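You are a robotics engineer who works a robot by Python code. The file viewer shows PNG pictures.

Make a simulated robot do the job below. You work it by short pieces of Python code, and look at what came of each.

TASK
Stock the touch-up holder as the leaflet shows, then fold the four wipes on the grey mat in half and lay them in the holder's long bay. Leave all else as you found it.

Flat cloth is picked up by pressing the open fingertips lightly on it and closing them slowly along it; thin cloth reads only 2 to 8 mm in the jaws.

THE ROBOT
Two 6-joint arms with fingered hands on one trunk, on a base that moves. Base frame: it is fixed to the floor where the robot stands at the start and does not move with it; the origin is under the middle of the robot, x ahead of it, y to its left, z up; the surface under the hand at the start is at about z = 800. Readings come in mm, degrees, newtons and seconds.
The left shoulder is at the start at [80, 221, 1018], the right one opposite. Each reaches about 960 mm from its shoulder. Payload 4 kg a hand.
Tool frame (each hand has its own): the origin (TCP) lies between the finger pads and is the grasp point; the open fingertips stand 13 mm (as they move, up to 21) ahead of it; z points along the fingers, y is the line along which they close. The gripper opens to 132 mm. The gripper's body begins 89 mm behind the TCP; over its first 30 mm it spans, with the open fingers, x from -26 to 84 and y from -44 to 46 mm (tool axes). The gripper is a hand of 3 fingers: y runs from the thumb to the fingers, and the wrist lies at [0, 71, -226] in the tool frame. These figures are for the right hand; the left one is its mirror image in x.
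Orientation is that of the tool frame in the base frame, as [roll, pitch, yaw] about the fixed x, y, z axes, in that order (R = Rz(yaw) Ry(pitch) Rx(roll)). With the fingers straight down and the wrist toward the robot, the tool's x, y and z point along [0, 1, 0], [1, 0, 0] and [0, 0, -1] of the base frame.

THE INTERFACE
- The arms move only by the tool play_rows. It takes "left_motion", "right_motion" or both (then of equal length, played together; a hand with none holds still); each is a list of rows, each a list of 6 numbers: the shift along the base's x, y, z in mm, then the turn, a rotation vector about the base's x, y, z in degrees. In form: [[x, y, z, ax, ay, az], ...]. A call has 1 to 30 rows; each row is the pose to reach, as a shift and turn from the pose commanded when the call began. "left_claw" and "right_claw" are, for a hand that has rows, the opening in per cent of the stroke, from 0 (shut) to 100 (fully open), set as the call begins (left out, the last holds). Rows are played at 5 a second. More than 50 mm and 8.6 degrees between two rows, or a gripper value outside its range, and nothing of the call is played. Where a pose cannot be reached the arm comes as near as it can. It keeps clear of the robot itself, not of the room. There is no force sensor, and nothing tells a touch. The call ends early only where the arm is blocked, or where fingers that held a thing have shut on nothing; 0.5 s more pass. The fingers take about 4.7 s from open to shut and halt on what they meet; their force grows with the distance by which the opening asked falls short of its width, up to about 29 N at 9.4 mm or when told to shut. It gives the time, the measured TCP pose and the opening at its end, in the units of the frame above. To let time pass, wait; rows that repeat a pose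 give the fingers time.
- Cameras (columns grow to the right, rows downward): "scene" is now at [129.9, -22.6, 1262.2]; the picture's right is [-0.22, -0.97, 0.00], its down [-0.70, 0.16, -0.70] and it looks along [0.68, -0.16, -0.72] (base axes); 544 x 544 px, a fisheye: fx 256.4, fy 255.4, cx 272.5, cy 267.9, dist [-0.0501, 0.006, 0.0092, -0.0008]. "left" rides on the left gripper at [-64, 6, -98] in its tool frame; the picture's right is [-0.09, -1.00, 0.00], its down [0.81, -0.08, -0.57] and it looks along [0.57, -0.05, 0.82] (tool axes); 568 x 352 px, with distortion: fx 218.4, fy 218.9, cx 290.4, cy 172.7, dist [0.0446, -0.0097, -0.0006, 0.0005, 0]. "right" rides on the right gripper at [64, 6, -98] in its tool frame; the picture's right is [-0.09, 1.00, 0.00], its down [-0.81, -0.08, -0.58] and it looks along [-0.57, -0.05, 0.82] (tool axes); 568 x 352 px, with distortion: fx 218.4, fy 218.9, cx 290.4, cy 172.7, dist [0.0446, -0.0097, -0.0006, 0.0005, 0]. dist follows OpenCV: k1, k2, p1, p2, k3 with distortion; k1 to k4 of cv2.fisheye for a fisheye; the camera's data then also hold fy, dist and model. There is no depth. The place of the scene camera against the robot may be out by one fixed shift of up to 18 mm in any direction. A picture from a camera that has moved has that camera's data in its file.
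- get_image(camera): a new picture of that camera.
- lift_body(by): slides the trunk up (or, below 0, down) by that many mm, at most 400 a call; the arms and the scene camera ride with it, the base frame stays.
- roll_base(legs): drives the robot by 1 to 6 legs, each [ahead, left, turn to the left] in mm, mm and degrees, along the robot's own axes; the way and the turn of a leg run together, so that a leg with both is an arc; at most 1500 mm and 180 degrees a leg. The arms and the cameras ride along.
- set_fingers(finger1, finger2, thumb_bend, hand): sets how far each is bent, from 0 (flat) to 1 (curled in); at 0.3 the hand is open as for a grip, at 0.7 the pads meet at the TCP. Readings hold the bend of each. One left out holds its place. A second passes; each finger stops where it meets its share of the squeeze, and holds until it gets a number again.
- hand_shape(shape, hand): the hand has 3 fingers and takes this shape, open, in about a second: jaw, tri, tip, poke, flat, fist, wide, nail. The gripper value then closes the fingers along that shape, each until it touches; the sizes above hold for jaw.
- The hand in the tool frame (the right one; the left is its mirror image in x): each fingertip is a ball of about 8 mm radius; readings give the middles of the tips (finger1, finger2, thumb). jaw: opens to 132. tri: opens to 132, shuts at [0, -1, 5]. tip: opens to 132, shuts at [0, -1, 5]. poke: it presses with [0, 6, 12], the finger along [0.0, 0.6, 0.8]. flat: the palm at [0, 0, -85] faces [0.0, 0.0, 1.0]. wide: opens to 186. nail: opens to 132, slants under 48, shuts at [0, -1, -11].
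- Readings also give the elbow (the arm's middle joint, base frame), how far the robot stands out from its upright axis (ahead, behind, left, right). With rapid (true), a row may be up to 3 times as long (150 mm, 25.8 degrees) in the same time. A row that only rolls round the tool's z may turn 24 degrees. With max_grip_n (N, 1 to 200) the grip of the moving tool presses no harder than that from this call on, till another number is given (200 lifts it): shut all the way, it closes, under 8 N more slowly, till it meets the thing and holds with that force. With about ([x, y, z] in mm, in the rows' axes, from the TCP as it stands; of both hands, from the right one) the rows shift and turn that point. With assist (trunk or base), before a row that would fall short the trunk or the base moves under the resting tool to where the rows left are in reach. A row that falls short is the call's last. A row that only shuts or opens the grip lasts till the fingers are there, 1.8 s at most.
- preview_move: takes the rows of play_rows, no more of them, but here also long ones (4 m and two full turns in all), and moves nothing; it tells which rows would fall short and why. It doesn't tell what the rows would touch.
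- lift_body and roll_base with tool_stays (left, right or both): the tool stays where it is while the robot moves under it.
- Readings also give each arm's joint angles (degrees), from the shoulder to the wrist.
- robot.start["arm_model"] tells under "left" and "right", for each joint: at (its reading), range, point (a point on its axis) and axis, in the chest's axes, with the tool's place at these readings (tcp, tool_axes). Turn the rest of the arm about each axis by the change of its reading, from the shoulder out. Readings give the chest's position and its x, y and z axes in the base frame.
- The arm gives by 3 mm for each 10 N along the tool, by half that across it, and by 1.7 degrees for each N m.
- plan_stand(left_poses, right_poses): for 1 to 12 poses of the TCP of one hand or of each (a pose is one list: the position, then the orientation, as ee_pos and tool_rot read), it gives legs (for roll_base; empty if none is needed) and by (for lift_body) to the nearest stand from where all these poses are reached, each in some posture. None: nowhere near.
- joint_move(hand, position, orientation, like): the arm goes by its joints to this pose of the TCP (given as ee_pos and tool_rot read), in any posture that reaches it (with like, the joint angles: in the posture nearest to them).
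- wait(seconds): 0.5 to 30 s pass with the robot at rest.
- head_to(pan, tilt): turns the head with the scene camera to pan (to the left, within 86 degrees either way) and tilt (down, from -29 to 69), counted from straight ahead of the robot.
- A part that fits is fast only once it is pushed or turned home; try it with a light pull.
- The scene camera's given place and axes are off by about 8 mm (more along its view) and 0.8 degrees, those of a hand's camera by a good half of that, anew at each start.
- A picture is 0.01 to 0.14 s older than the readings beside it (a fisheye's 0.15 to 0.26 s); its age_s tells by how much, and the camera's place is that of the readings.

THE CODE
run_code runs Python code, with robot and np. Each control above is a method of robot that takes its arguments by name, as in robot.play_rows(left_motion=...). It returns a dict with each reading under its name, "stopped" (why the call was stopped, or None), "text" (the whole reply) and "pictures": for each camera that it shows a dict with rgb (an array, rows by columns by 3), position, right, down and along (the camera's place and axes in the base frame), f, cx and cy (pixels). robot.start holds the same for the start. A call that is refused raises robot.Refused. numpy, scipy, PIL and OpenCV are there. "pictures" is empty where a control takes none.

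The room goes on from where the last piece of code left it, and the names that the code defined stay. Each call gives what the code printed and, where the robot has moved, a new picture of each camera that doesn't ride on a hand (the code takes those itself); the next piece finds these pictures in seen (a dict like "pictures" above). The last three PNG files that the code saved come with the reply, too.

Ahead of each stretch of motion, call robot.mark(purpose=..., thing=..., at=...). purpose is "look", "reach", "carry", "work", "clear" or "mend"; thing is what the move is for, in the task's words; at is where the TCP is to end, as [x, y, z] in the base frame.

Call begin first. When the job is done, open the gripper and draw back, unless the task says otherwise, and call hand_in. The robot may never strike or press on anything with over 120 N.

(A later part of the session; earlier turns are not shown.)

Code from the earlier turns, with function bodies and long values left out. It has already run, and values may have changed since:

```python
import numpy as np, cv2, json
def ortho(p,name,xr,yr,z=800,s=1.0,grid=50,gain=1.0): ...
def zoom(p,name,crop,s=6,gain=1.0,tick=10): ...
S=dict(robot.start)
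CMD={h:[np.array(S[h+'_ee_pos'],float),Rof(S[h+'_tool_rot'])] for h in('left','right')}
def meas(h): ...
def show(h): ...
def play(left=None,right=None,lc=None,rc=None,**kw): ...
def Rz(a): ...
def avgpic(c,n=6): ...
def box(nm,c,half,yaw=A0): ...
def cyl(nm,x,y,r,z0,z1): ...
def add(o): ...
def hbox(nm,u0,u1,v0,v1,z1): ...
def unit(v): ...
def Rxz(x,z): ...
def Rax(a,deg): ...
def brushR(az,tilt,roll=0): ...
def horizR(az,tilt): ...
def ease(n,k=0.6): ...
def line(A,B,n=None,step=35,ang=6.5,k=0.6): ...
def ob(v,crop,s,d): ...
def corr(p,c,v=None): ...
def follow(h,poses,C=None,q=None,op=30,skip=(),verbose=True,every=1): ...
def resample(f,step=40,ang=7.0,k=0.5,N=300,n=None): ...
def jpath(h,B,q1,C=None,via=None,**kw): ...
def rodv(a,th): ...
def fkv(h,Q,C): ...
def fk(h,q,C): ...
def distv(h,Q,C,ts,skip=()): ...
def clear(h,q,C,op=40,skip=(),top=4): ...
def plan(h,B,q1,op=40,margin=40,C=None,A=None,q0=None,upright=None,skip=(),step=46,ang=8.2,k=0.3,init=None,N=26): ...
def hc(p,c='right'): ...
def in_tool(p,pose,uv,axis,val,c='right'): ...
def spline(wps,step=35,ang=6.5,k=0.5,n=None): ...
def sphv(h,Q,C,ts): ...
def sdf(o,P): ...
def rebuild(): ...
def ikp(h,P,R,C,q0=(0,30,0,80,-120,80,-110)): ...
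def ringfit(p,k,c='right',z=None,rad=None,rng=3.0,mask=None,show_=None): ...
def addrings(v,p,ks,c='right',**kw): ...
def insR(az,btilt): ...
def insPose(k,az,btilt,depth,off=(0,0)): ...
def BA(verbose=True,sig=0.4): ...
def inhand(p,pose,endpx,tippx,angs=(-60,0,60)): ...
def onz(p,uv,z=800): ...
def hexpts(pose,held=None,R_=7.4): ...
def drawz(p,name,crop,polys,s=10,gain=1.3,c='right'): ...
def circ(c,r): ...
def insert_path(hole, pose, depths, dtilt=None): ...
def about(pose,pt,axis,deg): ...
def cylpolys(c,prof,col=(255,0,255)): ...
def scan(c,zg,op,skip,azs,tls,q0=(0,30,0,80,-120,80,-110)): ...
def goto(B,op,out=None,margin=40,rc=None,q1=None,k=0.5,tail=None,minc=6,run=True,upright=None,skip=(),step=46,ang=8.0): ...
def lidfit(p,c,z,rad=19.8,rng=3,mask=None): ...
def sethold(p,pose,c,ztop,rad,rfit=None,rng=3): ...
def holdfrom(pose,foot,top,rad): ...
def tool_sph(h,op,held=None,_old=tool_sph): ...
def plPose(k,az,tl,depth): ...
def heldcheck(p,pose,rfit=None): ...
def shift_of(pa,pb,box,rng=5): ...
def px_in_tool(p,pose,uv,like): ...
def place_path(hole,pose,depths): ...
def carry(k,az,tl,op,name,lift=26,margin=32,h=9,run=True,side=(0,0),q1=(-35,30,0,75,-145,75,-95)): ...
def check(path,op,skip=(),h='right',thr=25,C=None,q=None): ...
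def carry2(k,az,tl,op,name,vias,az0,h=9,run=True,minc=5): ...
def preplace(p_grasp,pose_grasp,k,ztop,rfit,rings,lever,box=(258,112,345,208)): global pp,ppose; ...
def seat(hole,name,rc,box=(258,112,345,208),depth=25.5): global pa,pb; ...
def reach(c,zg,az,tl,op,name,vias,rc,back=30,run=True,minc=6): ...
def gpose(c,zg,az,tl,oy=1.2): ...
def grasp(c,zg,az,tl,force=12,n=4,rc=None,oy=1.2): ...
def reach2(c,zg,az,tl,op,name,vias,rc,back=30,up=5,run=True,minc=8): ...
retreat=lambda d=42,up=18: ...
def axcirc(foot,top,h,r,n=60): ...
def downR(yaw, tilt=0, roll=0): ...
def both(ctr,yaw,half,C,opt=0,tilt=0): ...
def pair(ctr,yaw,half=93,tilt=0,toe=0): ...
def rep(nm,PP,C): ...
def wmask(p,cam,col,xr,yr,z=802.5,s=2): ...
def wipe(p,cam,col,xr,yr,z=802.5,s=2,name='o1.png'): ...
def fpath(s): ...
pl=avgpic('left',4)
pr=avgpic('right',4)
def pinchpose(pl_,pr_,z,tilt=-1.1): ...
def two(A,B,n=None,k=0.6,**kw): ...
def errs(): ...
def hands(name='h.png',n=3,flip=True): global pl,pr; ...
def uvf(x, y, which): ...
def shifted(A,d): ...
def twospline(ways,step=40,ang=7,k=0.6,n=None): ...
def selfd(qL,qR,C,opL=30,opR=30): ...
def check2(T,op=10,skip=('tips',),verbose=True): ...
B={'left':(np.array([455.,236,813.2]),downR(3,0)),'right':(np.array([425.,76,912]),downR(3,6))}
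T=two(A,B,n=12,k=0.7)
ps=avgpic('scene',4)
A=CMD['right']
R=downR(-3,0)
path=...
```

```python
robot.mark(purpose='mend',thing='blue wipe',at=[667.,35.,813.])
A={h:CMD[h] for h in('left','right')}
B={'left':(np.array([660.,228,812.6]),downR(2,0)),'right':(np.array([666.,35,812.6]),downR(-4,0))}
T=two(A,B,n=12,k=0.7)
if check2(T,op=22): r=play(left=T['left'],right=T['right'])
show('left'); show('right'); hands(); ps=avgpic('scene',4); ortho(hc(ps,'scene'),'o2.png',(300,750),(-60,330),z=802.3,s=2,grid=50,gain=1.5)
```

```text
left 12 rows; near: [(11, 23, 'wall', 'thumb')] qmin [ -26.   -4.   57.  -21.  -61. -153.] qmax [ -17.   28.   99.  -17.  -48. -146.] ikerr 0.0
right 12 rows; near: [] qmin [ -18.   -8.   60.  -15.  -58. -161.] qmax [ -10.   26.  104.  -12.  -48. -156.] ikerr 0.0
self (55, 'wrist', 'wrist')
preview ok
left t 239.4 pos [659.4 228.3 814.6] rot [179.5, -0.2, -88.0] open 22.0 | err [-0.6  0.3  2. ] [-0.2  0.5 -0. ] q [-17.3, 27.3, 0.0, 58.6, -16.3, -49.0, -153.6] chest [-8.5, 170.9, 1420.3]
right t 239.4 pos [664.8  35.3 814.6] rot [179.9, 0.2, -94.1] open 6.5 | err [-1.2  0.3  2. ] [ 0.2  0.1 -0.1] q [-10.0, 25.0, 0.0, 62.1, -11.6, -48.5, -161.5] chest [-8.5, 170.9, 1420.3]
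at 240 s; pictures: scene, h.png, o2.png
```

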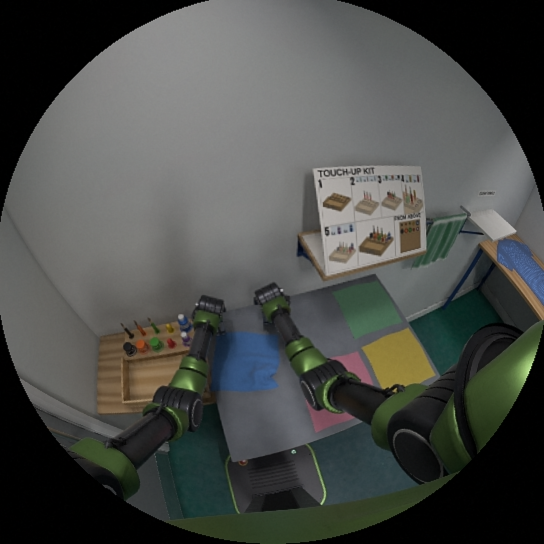

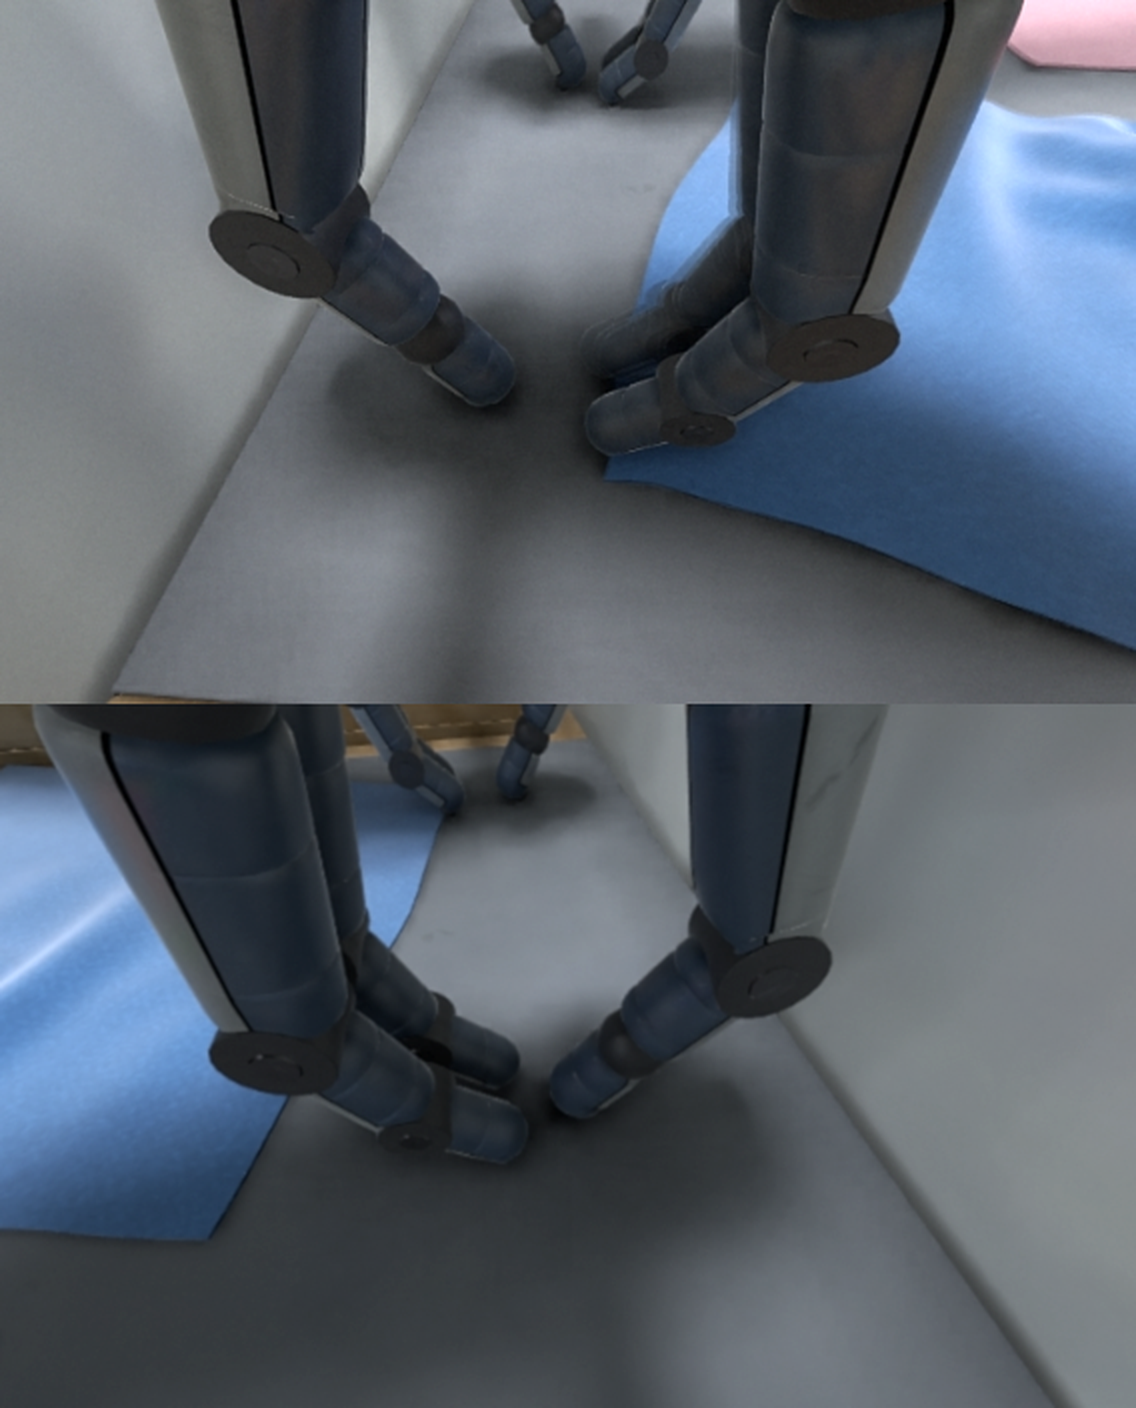

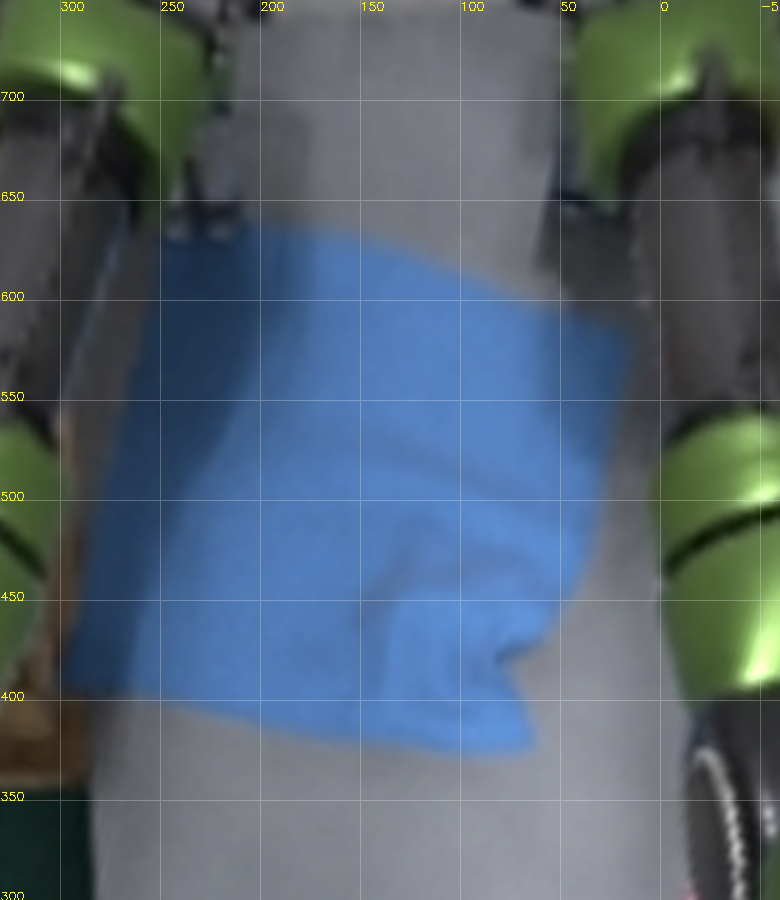

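```python
robot.mark(purpose='reach',thing='blue wipe',at=[470.,62.,813.])
A={h:CMD[h] for h in('left','right')}
B={'left':(np.array([518.,243,880]),downR(-7,0)),'right':(np.array([462.,64,880]),downR(-10,0))}
M=shifted(A,(-12,0,28))
T=twospline([A,M,B],step=36,k=0.7)
if check2(T,op=56): r=play(left=T['left'],right=T['right'],lc=42,rc=42)
show('left'); show('right'); hands(); ps=avgpic('scene',4)
ortho(hc(pr,'right'),'o1.png',(330,680),(-30,330),z=802.3,s=2.5,grid=25,gain=1.3); ortho(hc(pl,'left'),'o2.png',(330,680),(-30,330),z=802.3,s=2.5,grid=25,gain=1.3)
```

```text
left 10 rows; near: [(0, 17, 'wall', 'thumb'), (1, 22, 'wall', 'thumb')] qmin [ -20.    4.   60.  -17.  -67. -166.] qmax [ -18.   27.  102.   -9.  -50. -154.] ikerr 0.0
right 10 rows; near: [(0, 23, 'wall', 'thumb')] qmin [ -22.   -4.   64.  -21.  -72. -163.] qmax [ -10.   24.  111.  -11.  -50. -148.] ikerr 0.0
self (52, 'wrist', 'wrist')
preview ok
left t 243.0 pos [517.2 242.9 880.3] rot [-179.7, -0.1, -96.9] open 55.8 | err [-0.8 -0.1  0.3] [-0.1 -0.3  0.1] q [-20.2, 3.3, 0.0, 102.8, -9.5, -66.8, -165.7] chest [-8.1, 171.0, 1420.3]
right t 243.0 pos [461.   64.4 880.4] rot [-180.0, 0.1, -99.9] open 56.2 | err [-1.   0.4  0.4] [ 0.1 -0.   0.1] q [-21.8, -4.7, 0.0, 111.7, -20.6, -72.3, -148.4] chest [-8.1, 171.0, 1420.3]
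at 243 s; pictures: scene, h.png, o1.png, o2.png
```

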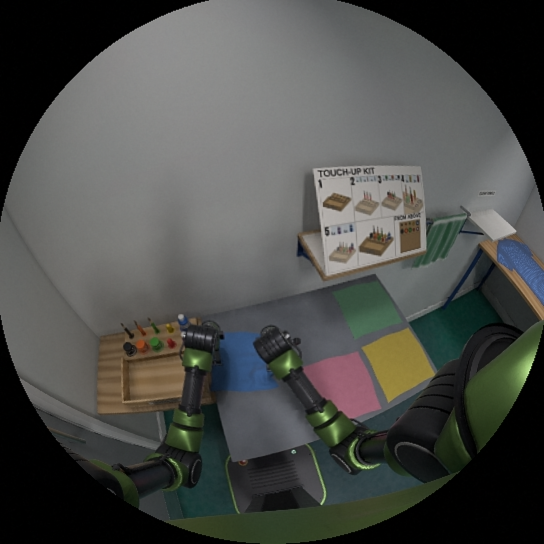

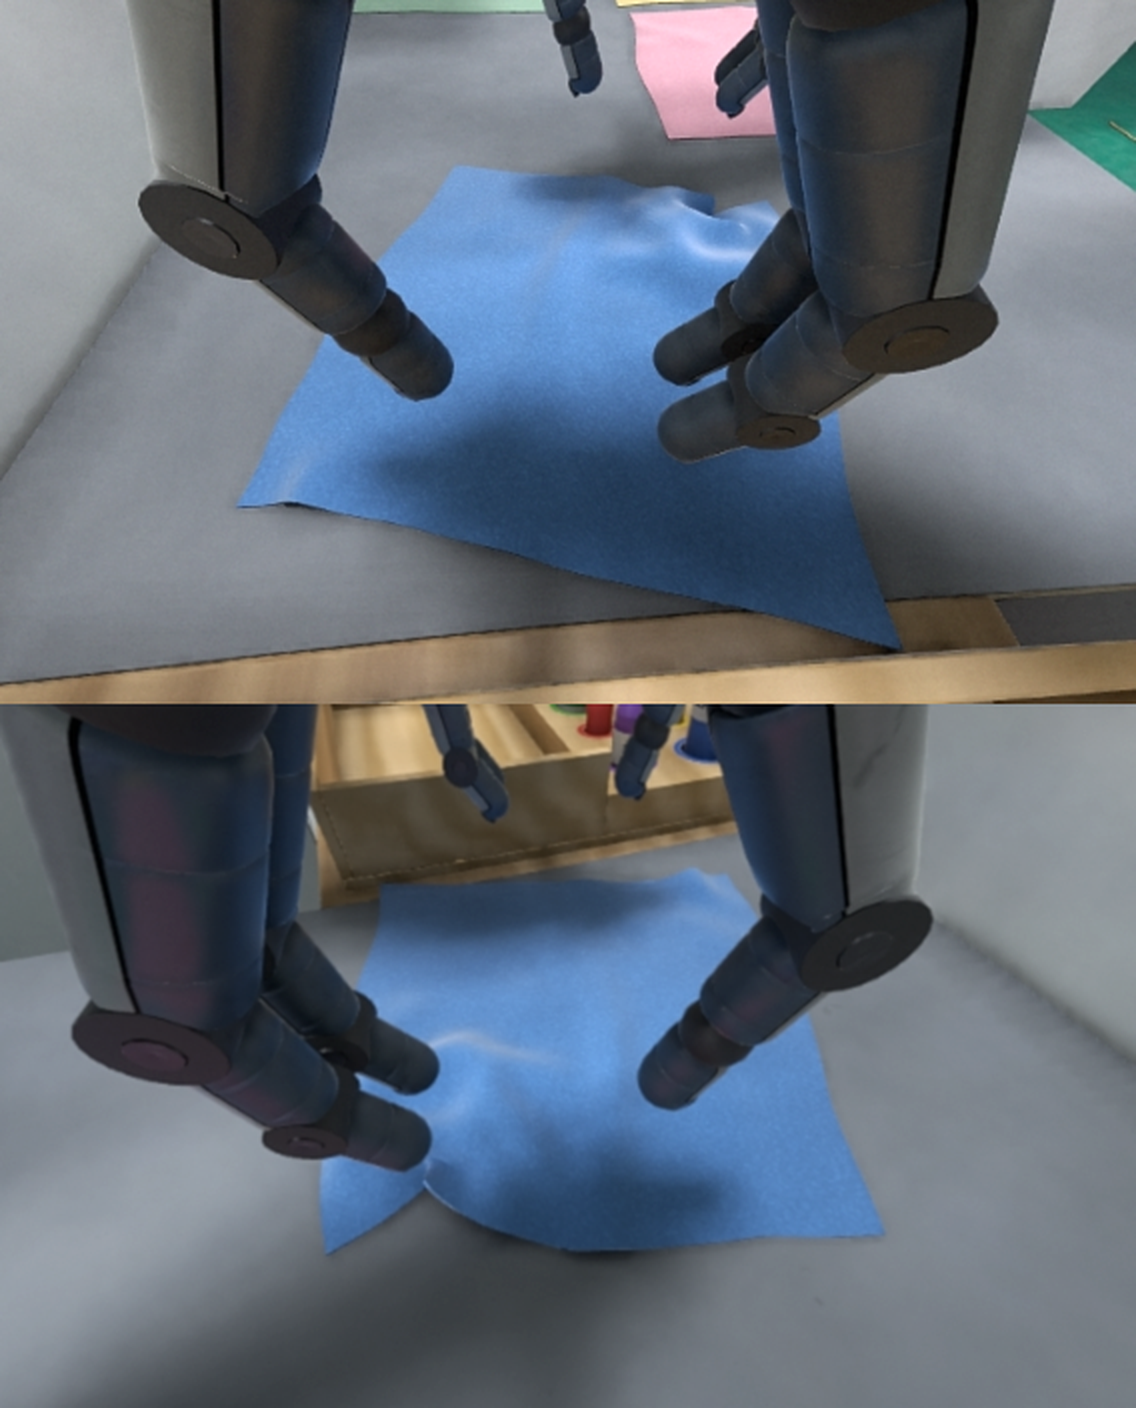

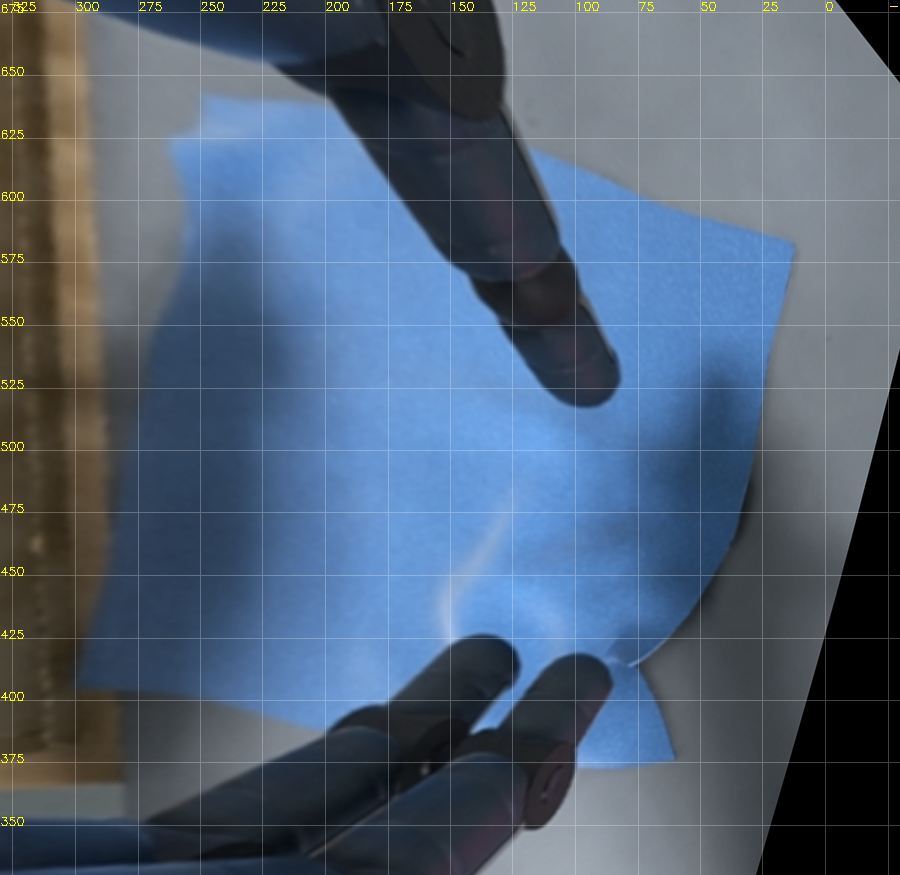

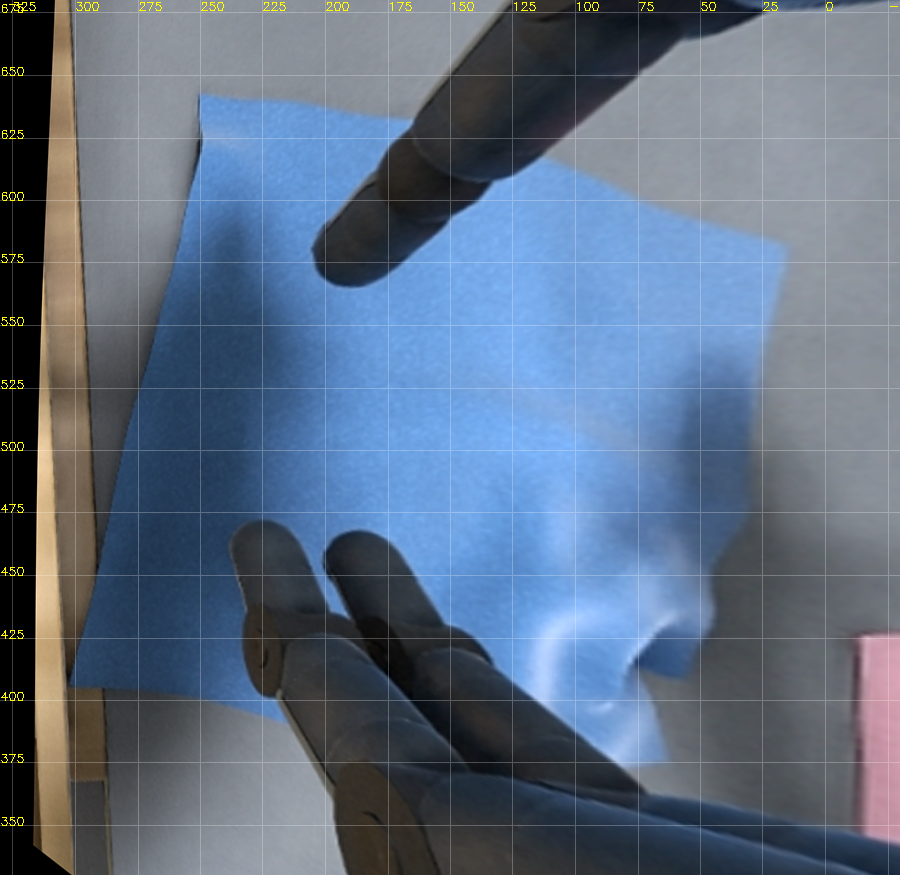

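```python
E0=errs()
G={'left':(np.array([516.,244,813.3]),downR(-8,0.2)),'right':(np.array([470.5,70.5,813.3]),downR(-13,0.2))}
G={h:(G[h][0]-np.r_[E0[h][:2]*0.7,0],G[h][1]) for h in G}
T=two({h:CMD[h] for h in G},G,n=7,k=1.0)
robot.mark(purpose='reach',thing='blue wipe',at=[470.5,70.5,813.3])
if check2(T,op=50): r=play(left=T['left'],right=T['right'],lc=37,rc=37)
show('left'); show('right'); print(S['left_fingertips'],S['right_fingertips'])
def tips(h): p,R=meas(h); return np.round(p+np.array(S[h+'_fingertips'])@R.T,1)
hands('h0.png'); pl0,pr0=pl,pr; T0={h:tips(h) for h in G}; print(T0)
E=errs()
if min(E['left'][2],E['right'][2])>0.7:
    robot.mark(purpose='work',thing='blue wipe',at=[470.5,70.5,813.3])
    r=play(left=[G['left']]*5,right=[G['right']]*5,lc=0,rc=0,max_grip_n=7); show('left'); show('right'); print(tips('left'),tips('right'),S['left_bend'],S['right_bend'])
    hands(n=1)
```

```text
left 7 rows; near: [] qmin [ -20.    3.   92.   -9.  -66. -166.] qmax [ -20.    4.  102.   -9.  -56. -165.] ikerr 0.0
right 7 rows; near: [] qmin [ -23.   -4.   99.  -25.  -72. -148.] qmax [ -22.   -3.  111.  -21.  -63. -140.] ikerr 0.0
self (48, 'wrist', 'wrist')
preview ok
left t 244.8 pos [515.2 243.8 814.6] rot [180.0, 0.0, -97.9] open 48.2 | err [-1.4 -0.3  1.3] [0.  0.2 0.1] q [-19.9, 2.4, 0.0, 92.8, -9.6, -56.2, -165.1] chest [-8.7, 171.0, 1420.5]
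right t 244.8 pos [470.1  70.3 815.2] rot [180.0, -0.1, -102.9] open 48.6 | err [-1.1  0.1  1.9] [-0.1  0.2  0.1] q [-22.8, -3.6, 0.0, 99.5, -24.6, -63.7, -140.1] chest [-8.7, 171.0, 1420.5]
[[-12.0, 31.9, 5.1], [12.9, 32.4, 5.7], [-0.1, -34.1, 4.6]] [[11.9, 33.0, 4.8], [-12.4, 32.2, 4.0], [0.6, -34.3, 4.0]]
{'left': array([[485.3, 260.1, 809.5],
       [481.3, 235.5, 808.9],
       [549. , 239.2, 810. ]]), 'right': array([[435.3,  66.1, 810.4],
       [441.5,  89.6, 811.2],
       [503.4,  62.1, 811.2]])}
left t 248.6 pos [515.1 243.8 814.3] rot [180.0, -0.1, -97.9] open 7.6 | err [-1.5 -0.3  1. ] [-0.1  0.2  0.1] q [-19.9, 2.4, 0.0, 92.8, -9.5, -56.2, -165.1] chest [-8.8, 171.1, 1420.4]
right t 248.6 pos [469.7  70.6 814.4] rot [-179.9, 0.0, -102.9] open 7.9 | err [-1.5  0.4  1.1] [0.  0.1 0.1] q [-22.8, -3.6, 0.0, 99.4, -24.6, -63.5, -140.0] chest [-8.8, 171.1, 1420.4]
[[493.  258.5 809.9]
 [508.1 232.2 809.6]
 [519.8 243.2 812. ]] [[447.3  64.  810.4]
 [458.9  85.  809.6]
 [470.7  70.4 812.1]] [0.61, 0.71, 0.73] [0.63, 0.67, 0.71]
at 249 s; pictures: scene, h0.png, h.png
```

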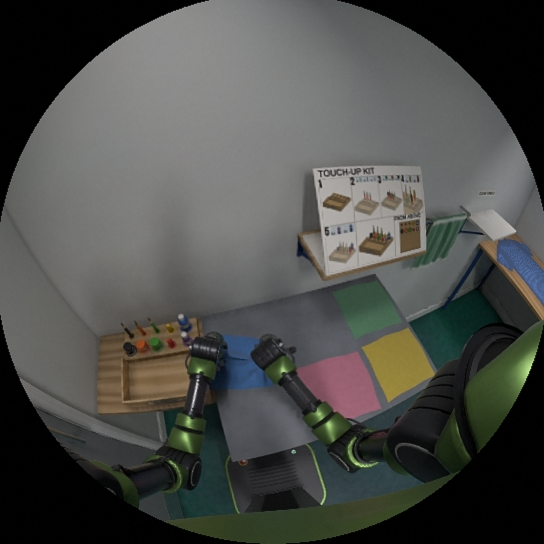

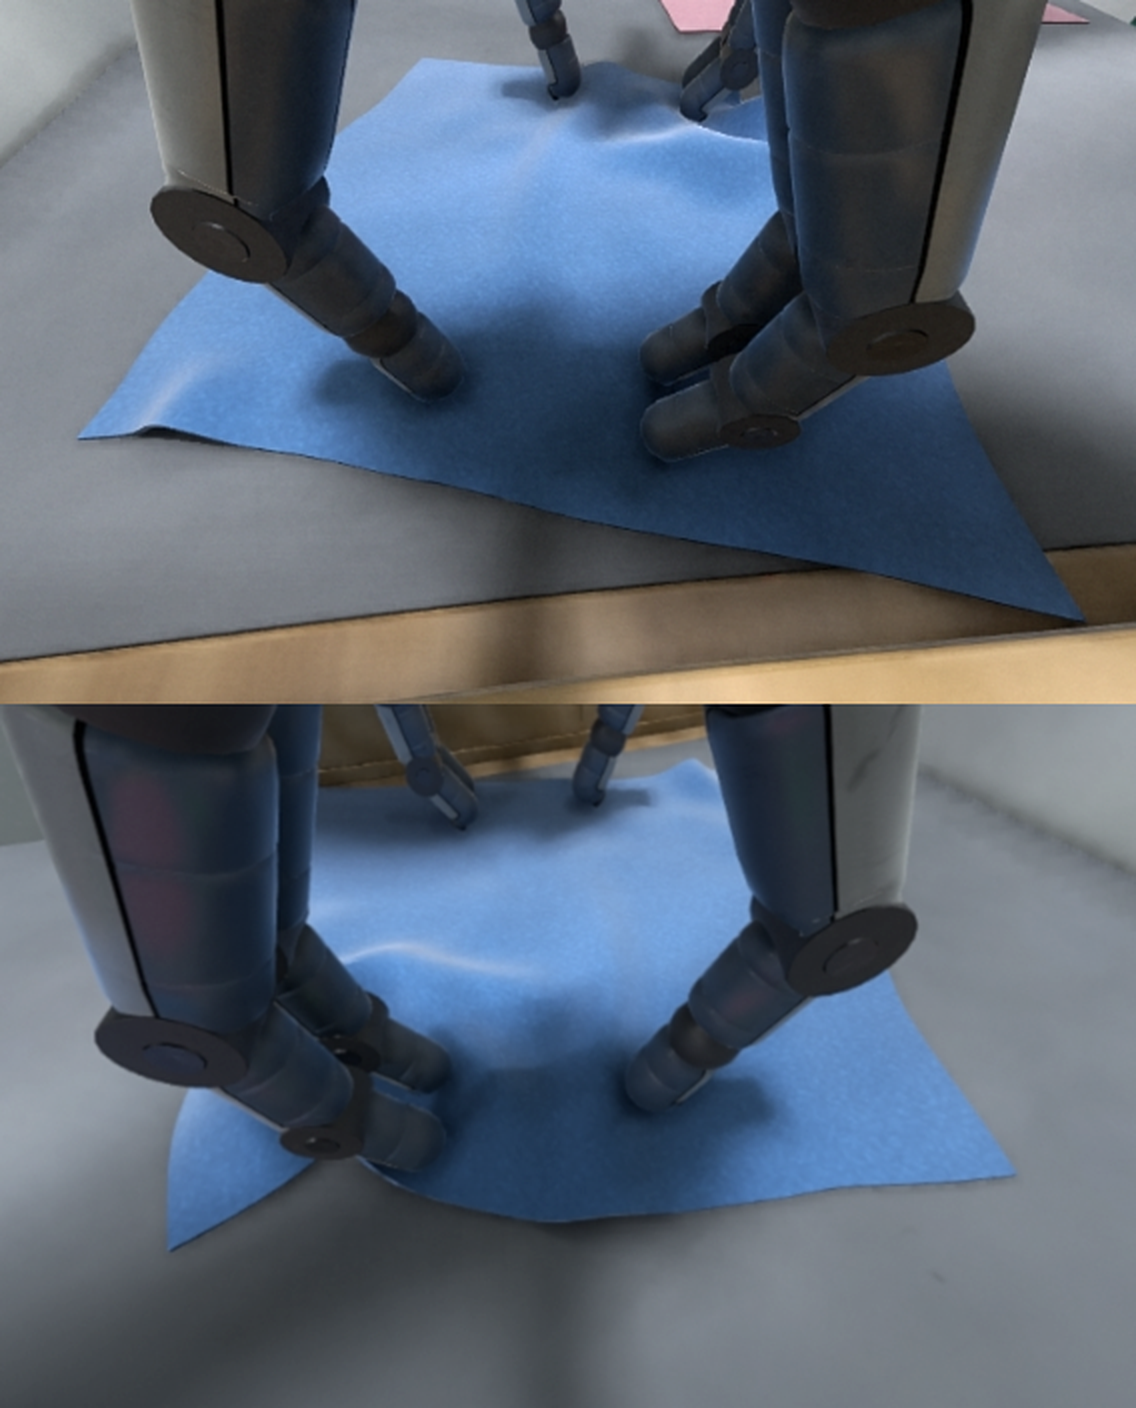

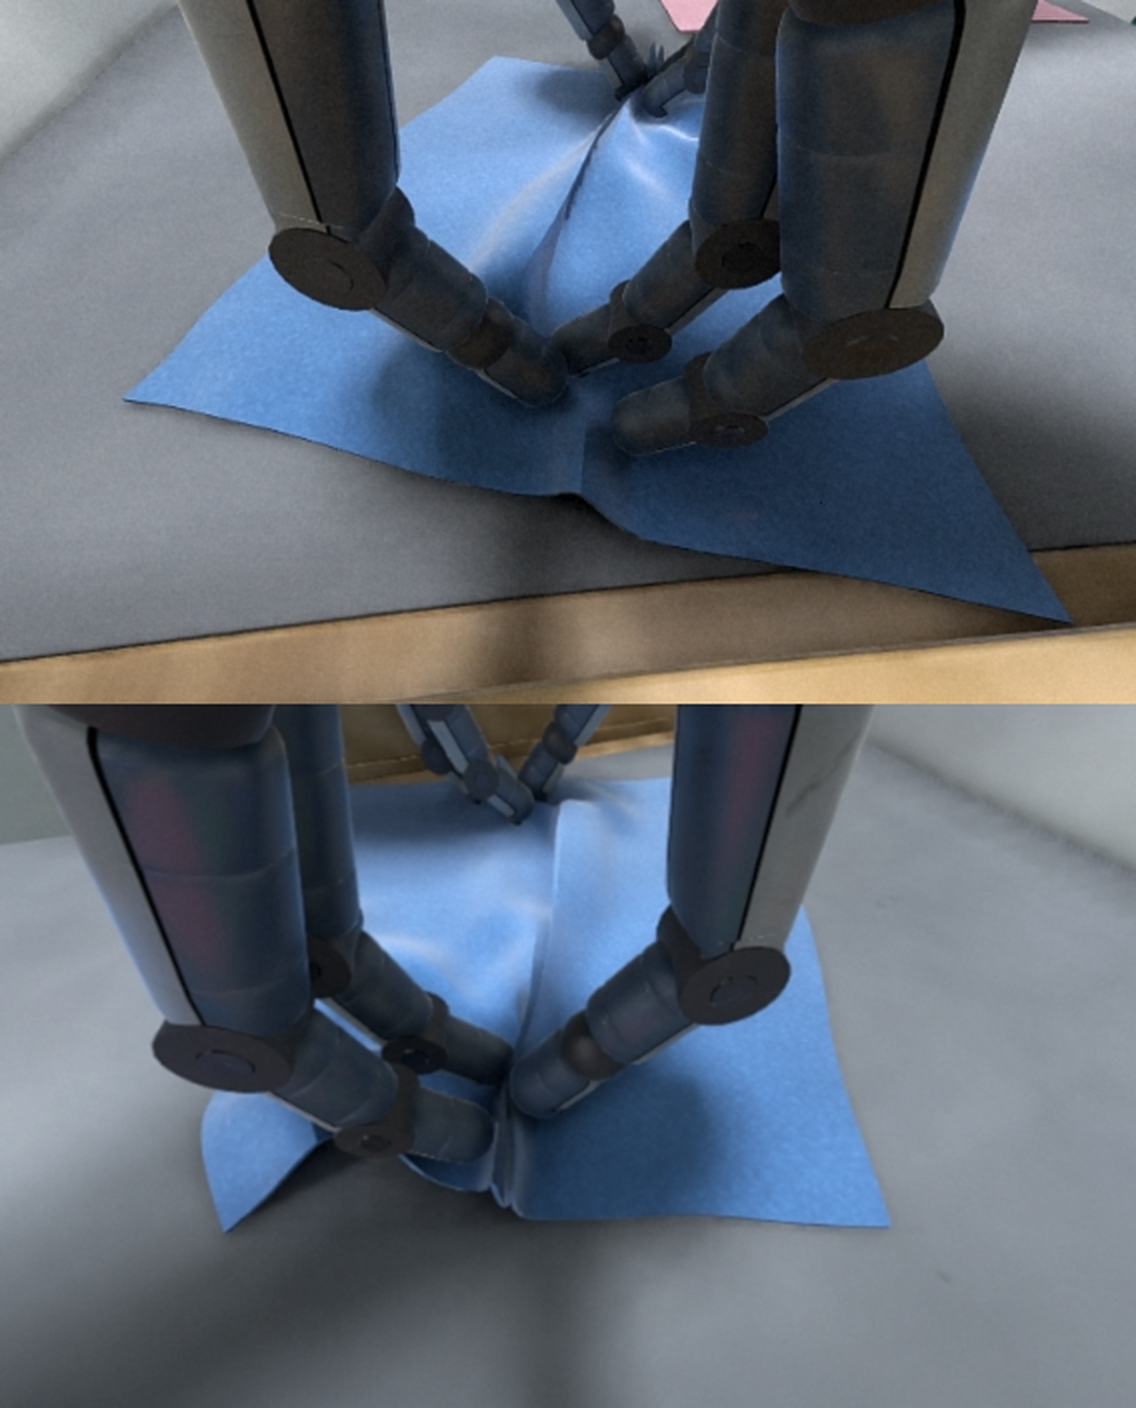

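```python
ql0,qr0,ql,qr=hc(pl0,'left'),hc(pr0,'right'),hc(pl,'left'),hc(pr,'right')
for nm,q0_,q1_,w,a,b in(('FL',ql0,ql,'left',(78,438),(123,400)),('NL',ql0,ql,'left',(1084,621),(1072,623)),('FR',qr0,qr,'right',(1016,1175),(891,1226)),('NR',qr0,qr,'right',(170,1251),(225,1232))):
    print(nm,onz(q0_,uvf(*a,w),802.3)[0,:2],onz(q1_,uvf(*b,w),802.3)[0,:2])
hands(n=3)
zoom(pr,'z1.png',(250,70,400,200),8,2.2,10); zoom(pl,'z2.png',(220,70,370,220),7,2.6,10)
```

```text
FL [642.  250.4] [636.  239.4]
NL [406.6 302.4] [409.6 302.7]
FR [581.7  11.9] [541.3  11.4]
NR [376.6  59.6] [388.3  60.1]
at 249 s; pictures: h.png, z1.png, z2.png
```

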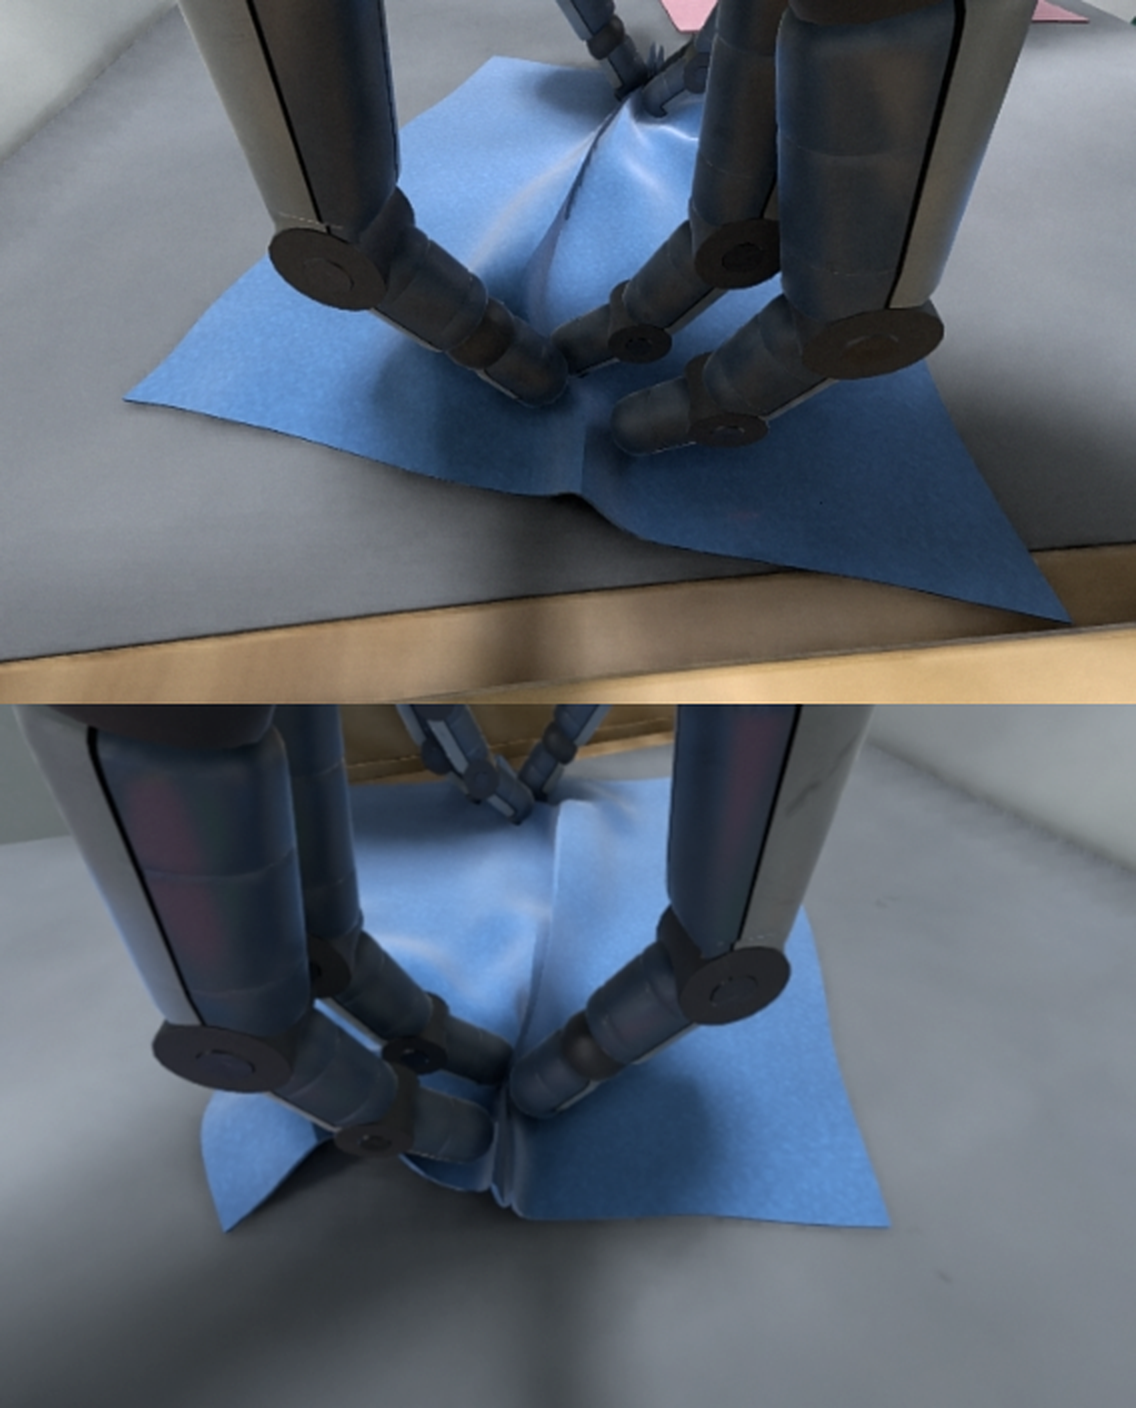

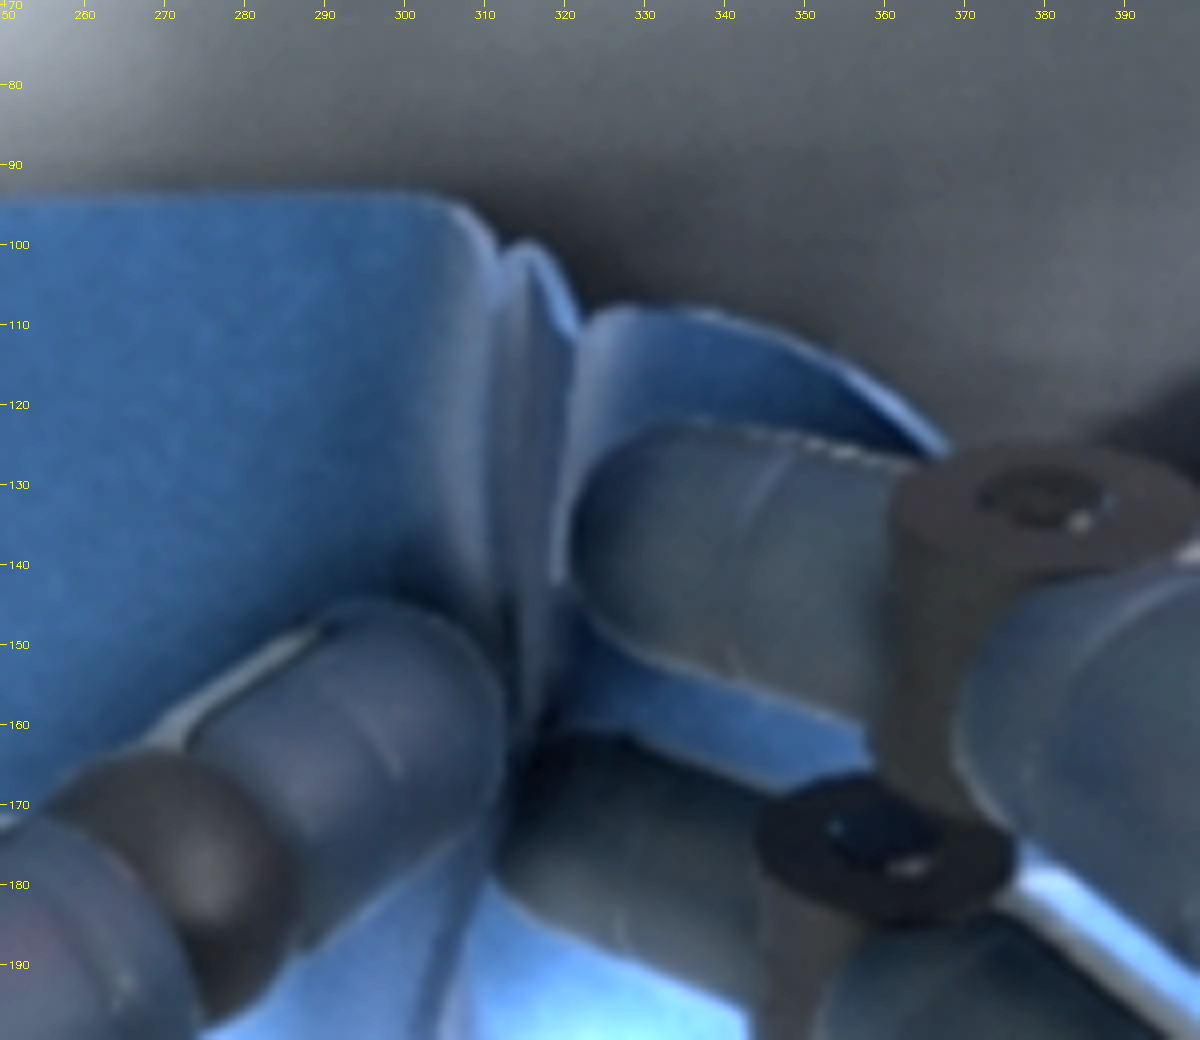

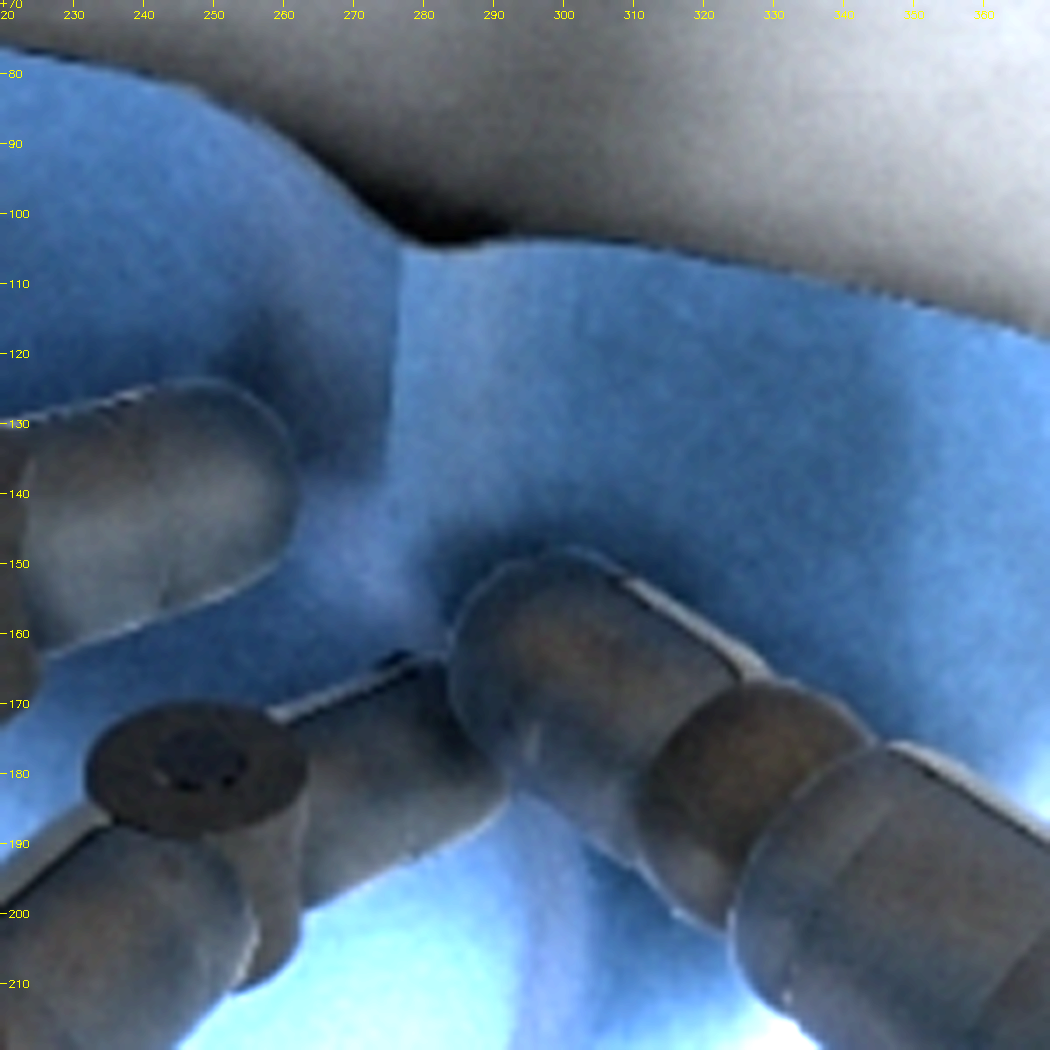

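```python
robot.mark(purpose='mend',thing='blue wipe',at=[514.5,241.,812.])
R=downR(-8,0); U=(np.array([515.,242,818.5]),R); D=(np.array([515.3,241.3,811.2]),R); GR=CMD['right']
r=play(left=[U]*7+[(U[0]*.4+D[0]*.6,R),D],right=[GR]*9,lc=40,rc=0,max_grip_n=200); show('left'); show('right'); print(tips('left'),tips('right'))
hands('h0.png',n=2); pl0,pr0=pl,pr
```

```text
left t 250.9 pos [514.1 241.7 814.1] rot [179.9, 0.0, -97.9] open 52.2 | err [-1.2  0.4  2.9] [0.  0.1 0.1] q [-20.3, 2.4, 0.0, 92.7, -9.8, -56.2, -164.7] chest [-8.7, 171.2, 1420.5]
right t 250.9 pos [469.8  70.8 814. ] rot [-179.9, 0.0, -102.9] open 6.1 | err [-1.4  0.6  0.7] [0.  0.1 0.1] q [-22.8, -3.7, 0.0, 99.4, -24.7, -63.4, -139.9] chest [-8.7, 171.2, 1420.5]
[[482.4 259.3 808.6]
 [478.2 234.2 809.2]
 [548.9 237.7 809.8]] [[453.6  62.3 811. ]
 [458.8  84.8 810.2]
 [468.4  71.1 813.3]]
at 251 s; pictures: scene, h0.png
```

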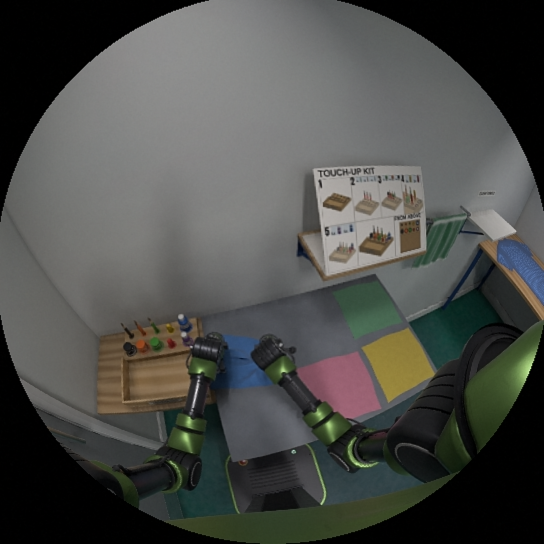

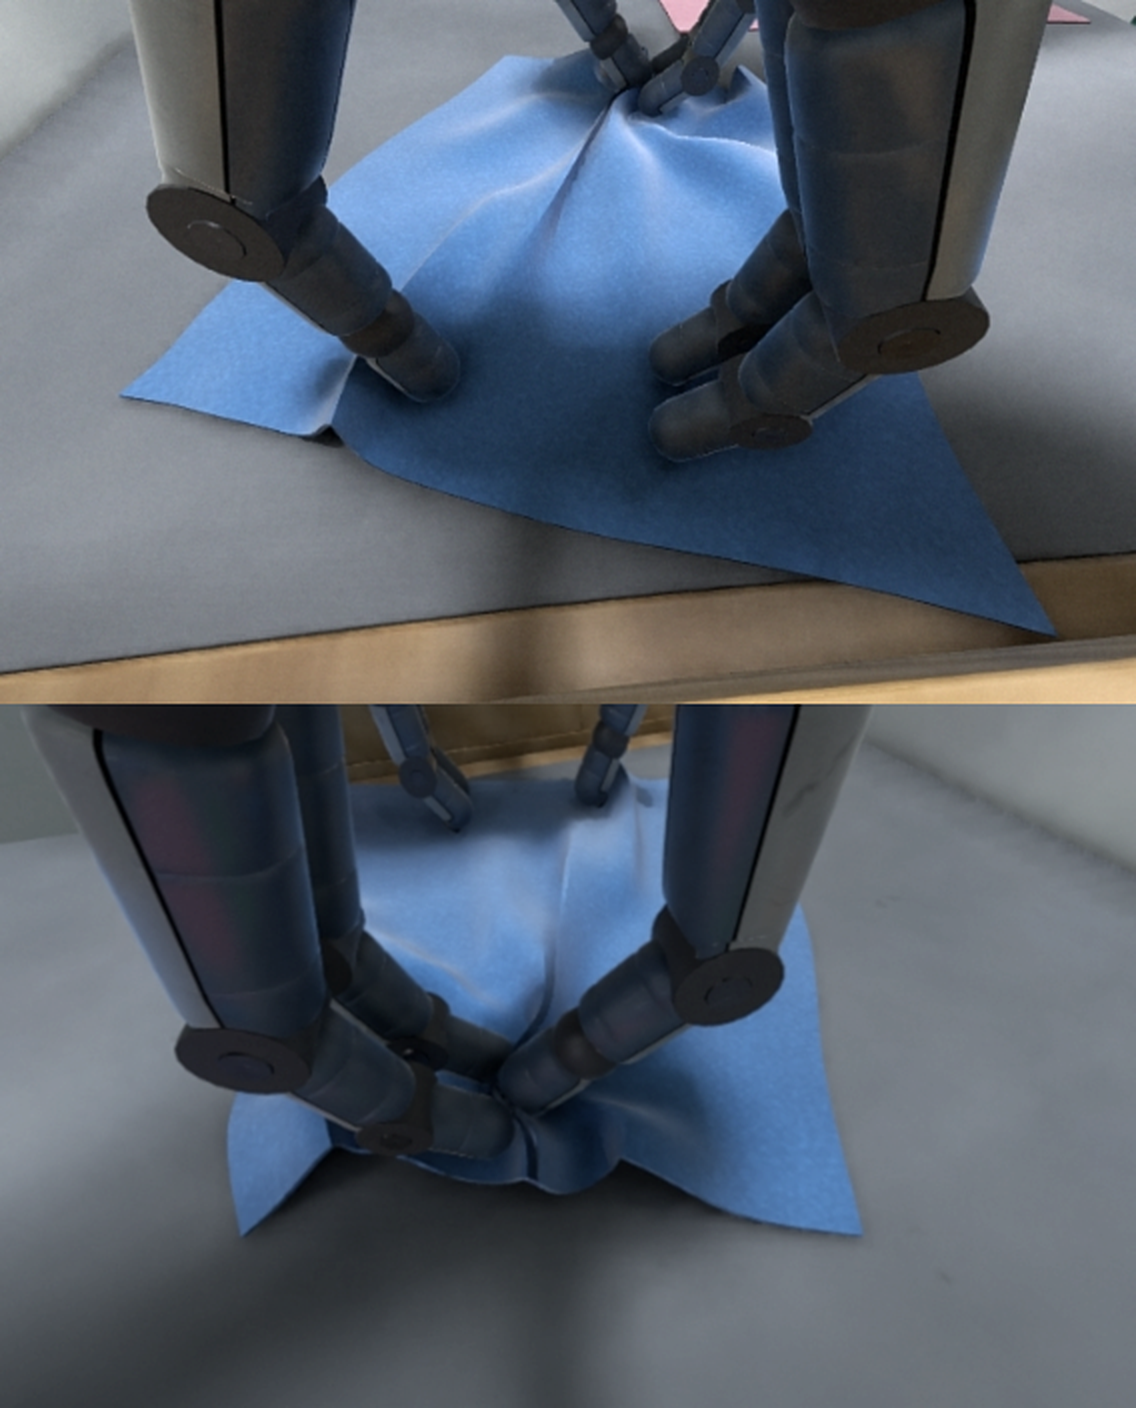

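```python
hands('h0.png',n=4); pl0,pr0=pl,pr
ql=hc(pl,'left'); qr=hc(pr,'right')
ortho(ql,'o2.png',(370,660),(170,330),z=802.3,s=3.5,grid=25,gain=1.8)
zoom(pr,'z1.png',(220,70,420,210),6,2.4,10)
print(S['right_fingertips'],S['right_bend'])
```

```text
[[11.9, 13.9, 3.0], [-11.2, 13.9, 3.8], [0.0, 1.4, 0.7]] [0.67, 0.67, 0.73]
at 251 s; pictures: h0.png, o2.png, z1.png
```

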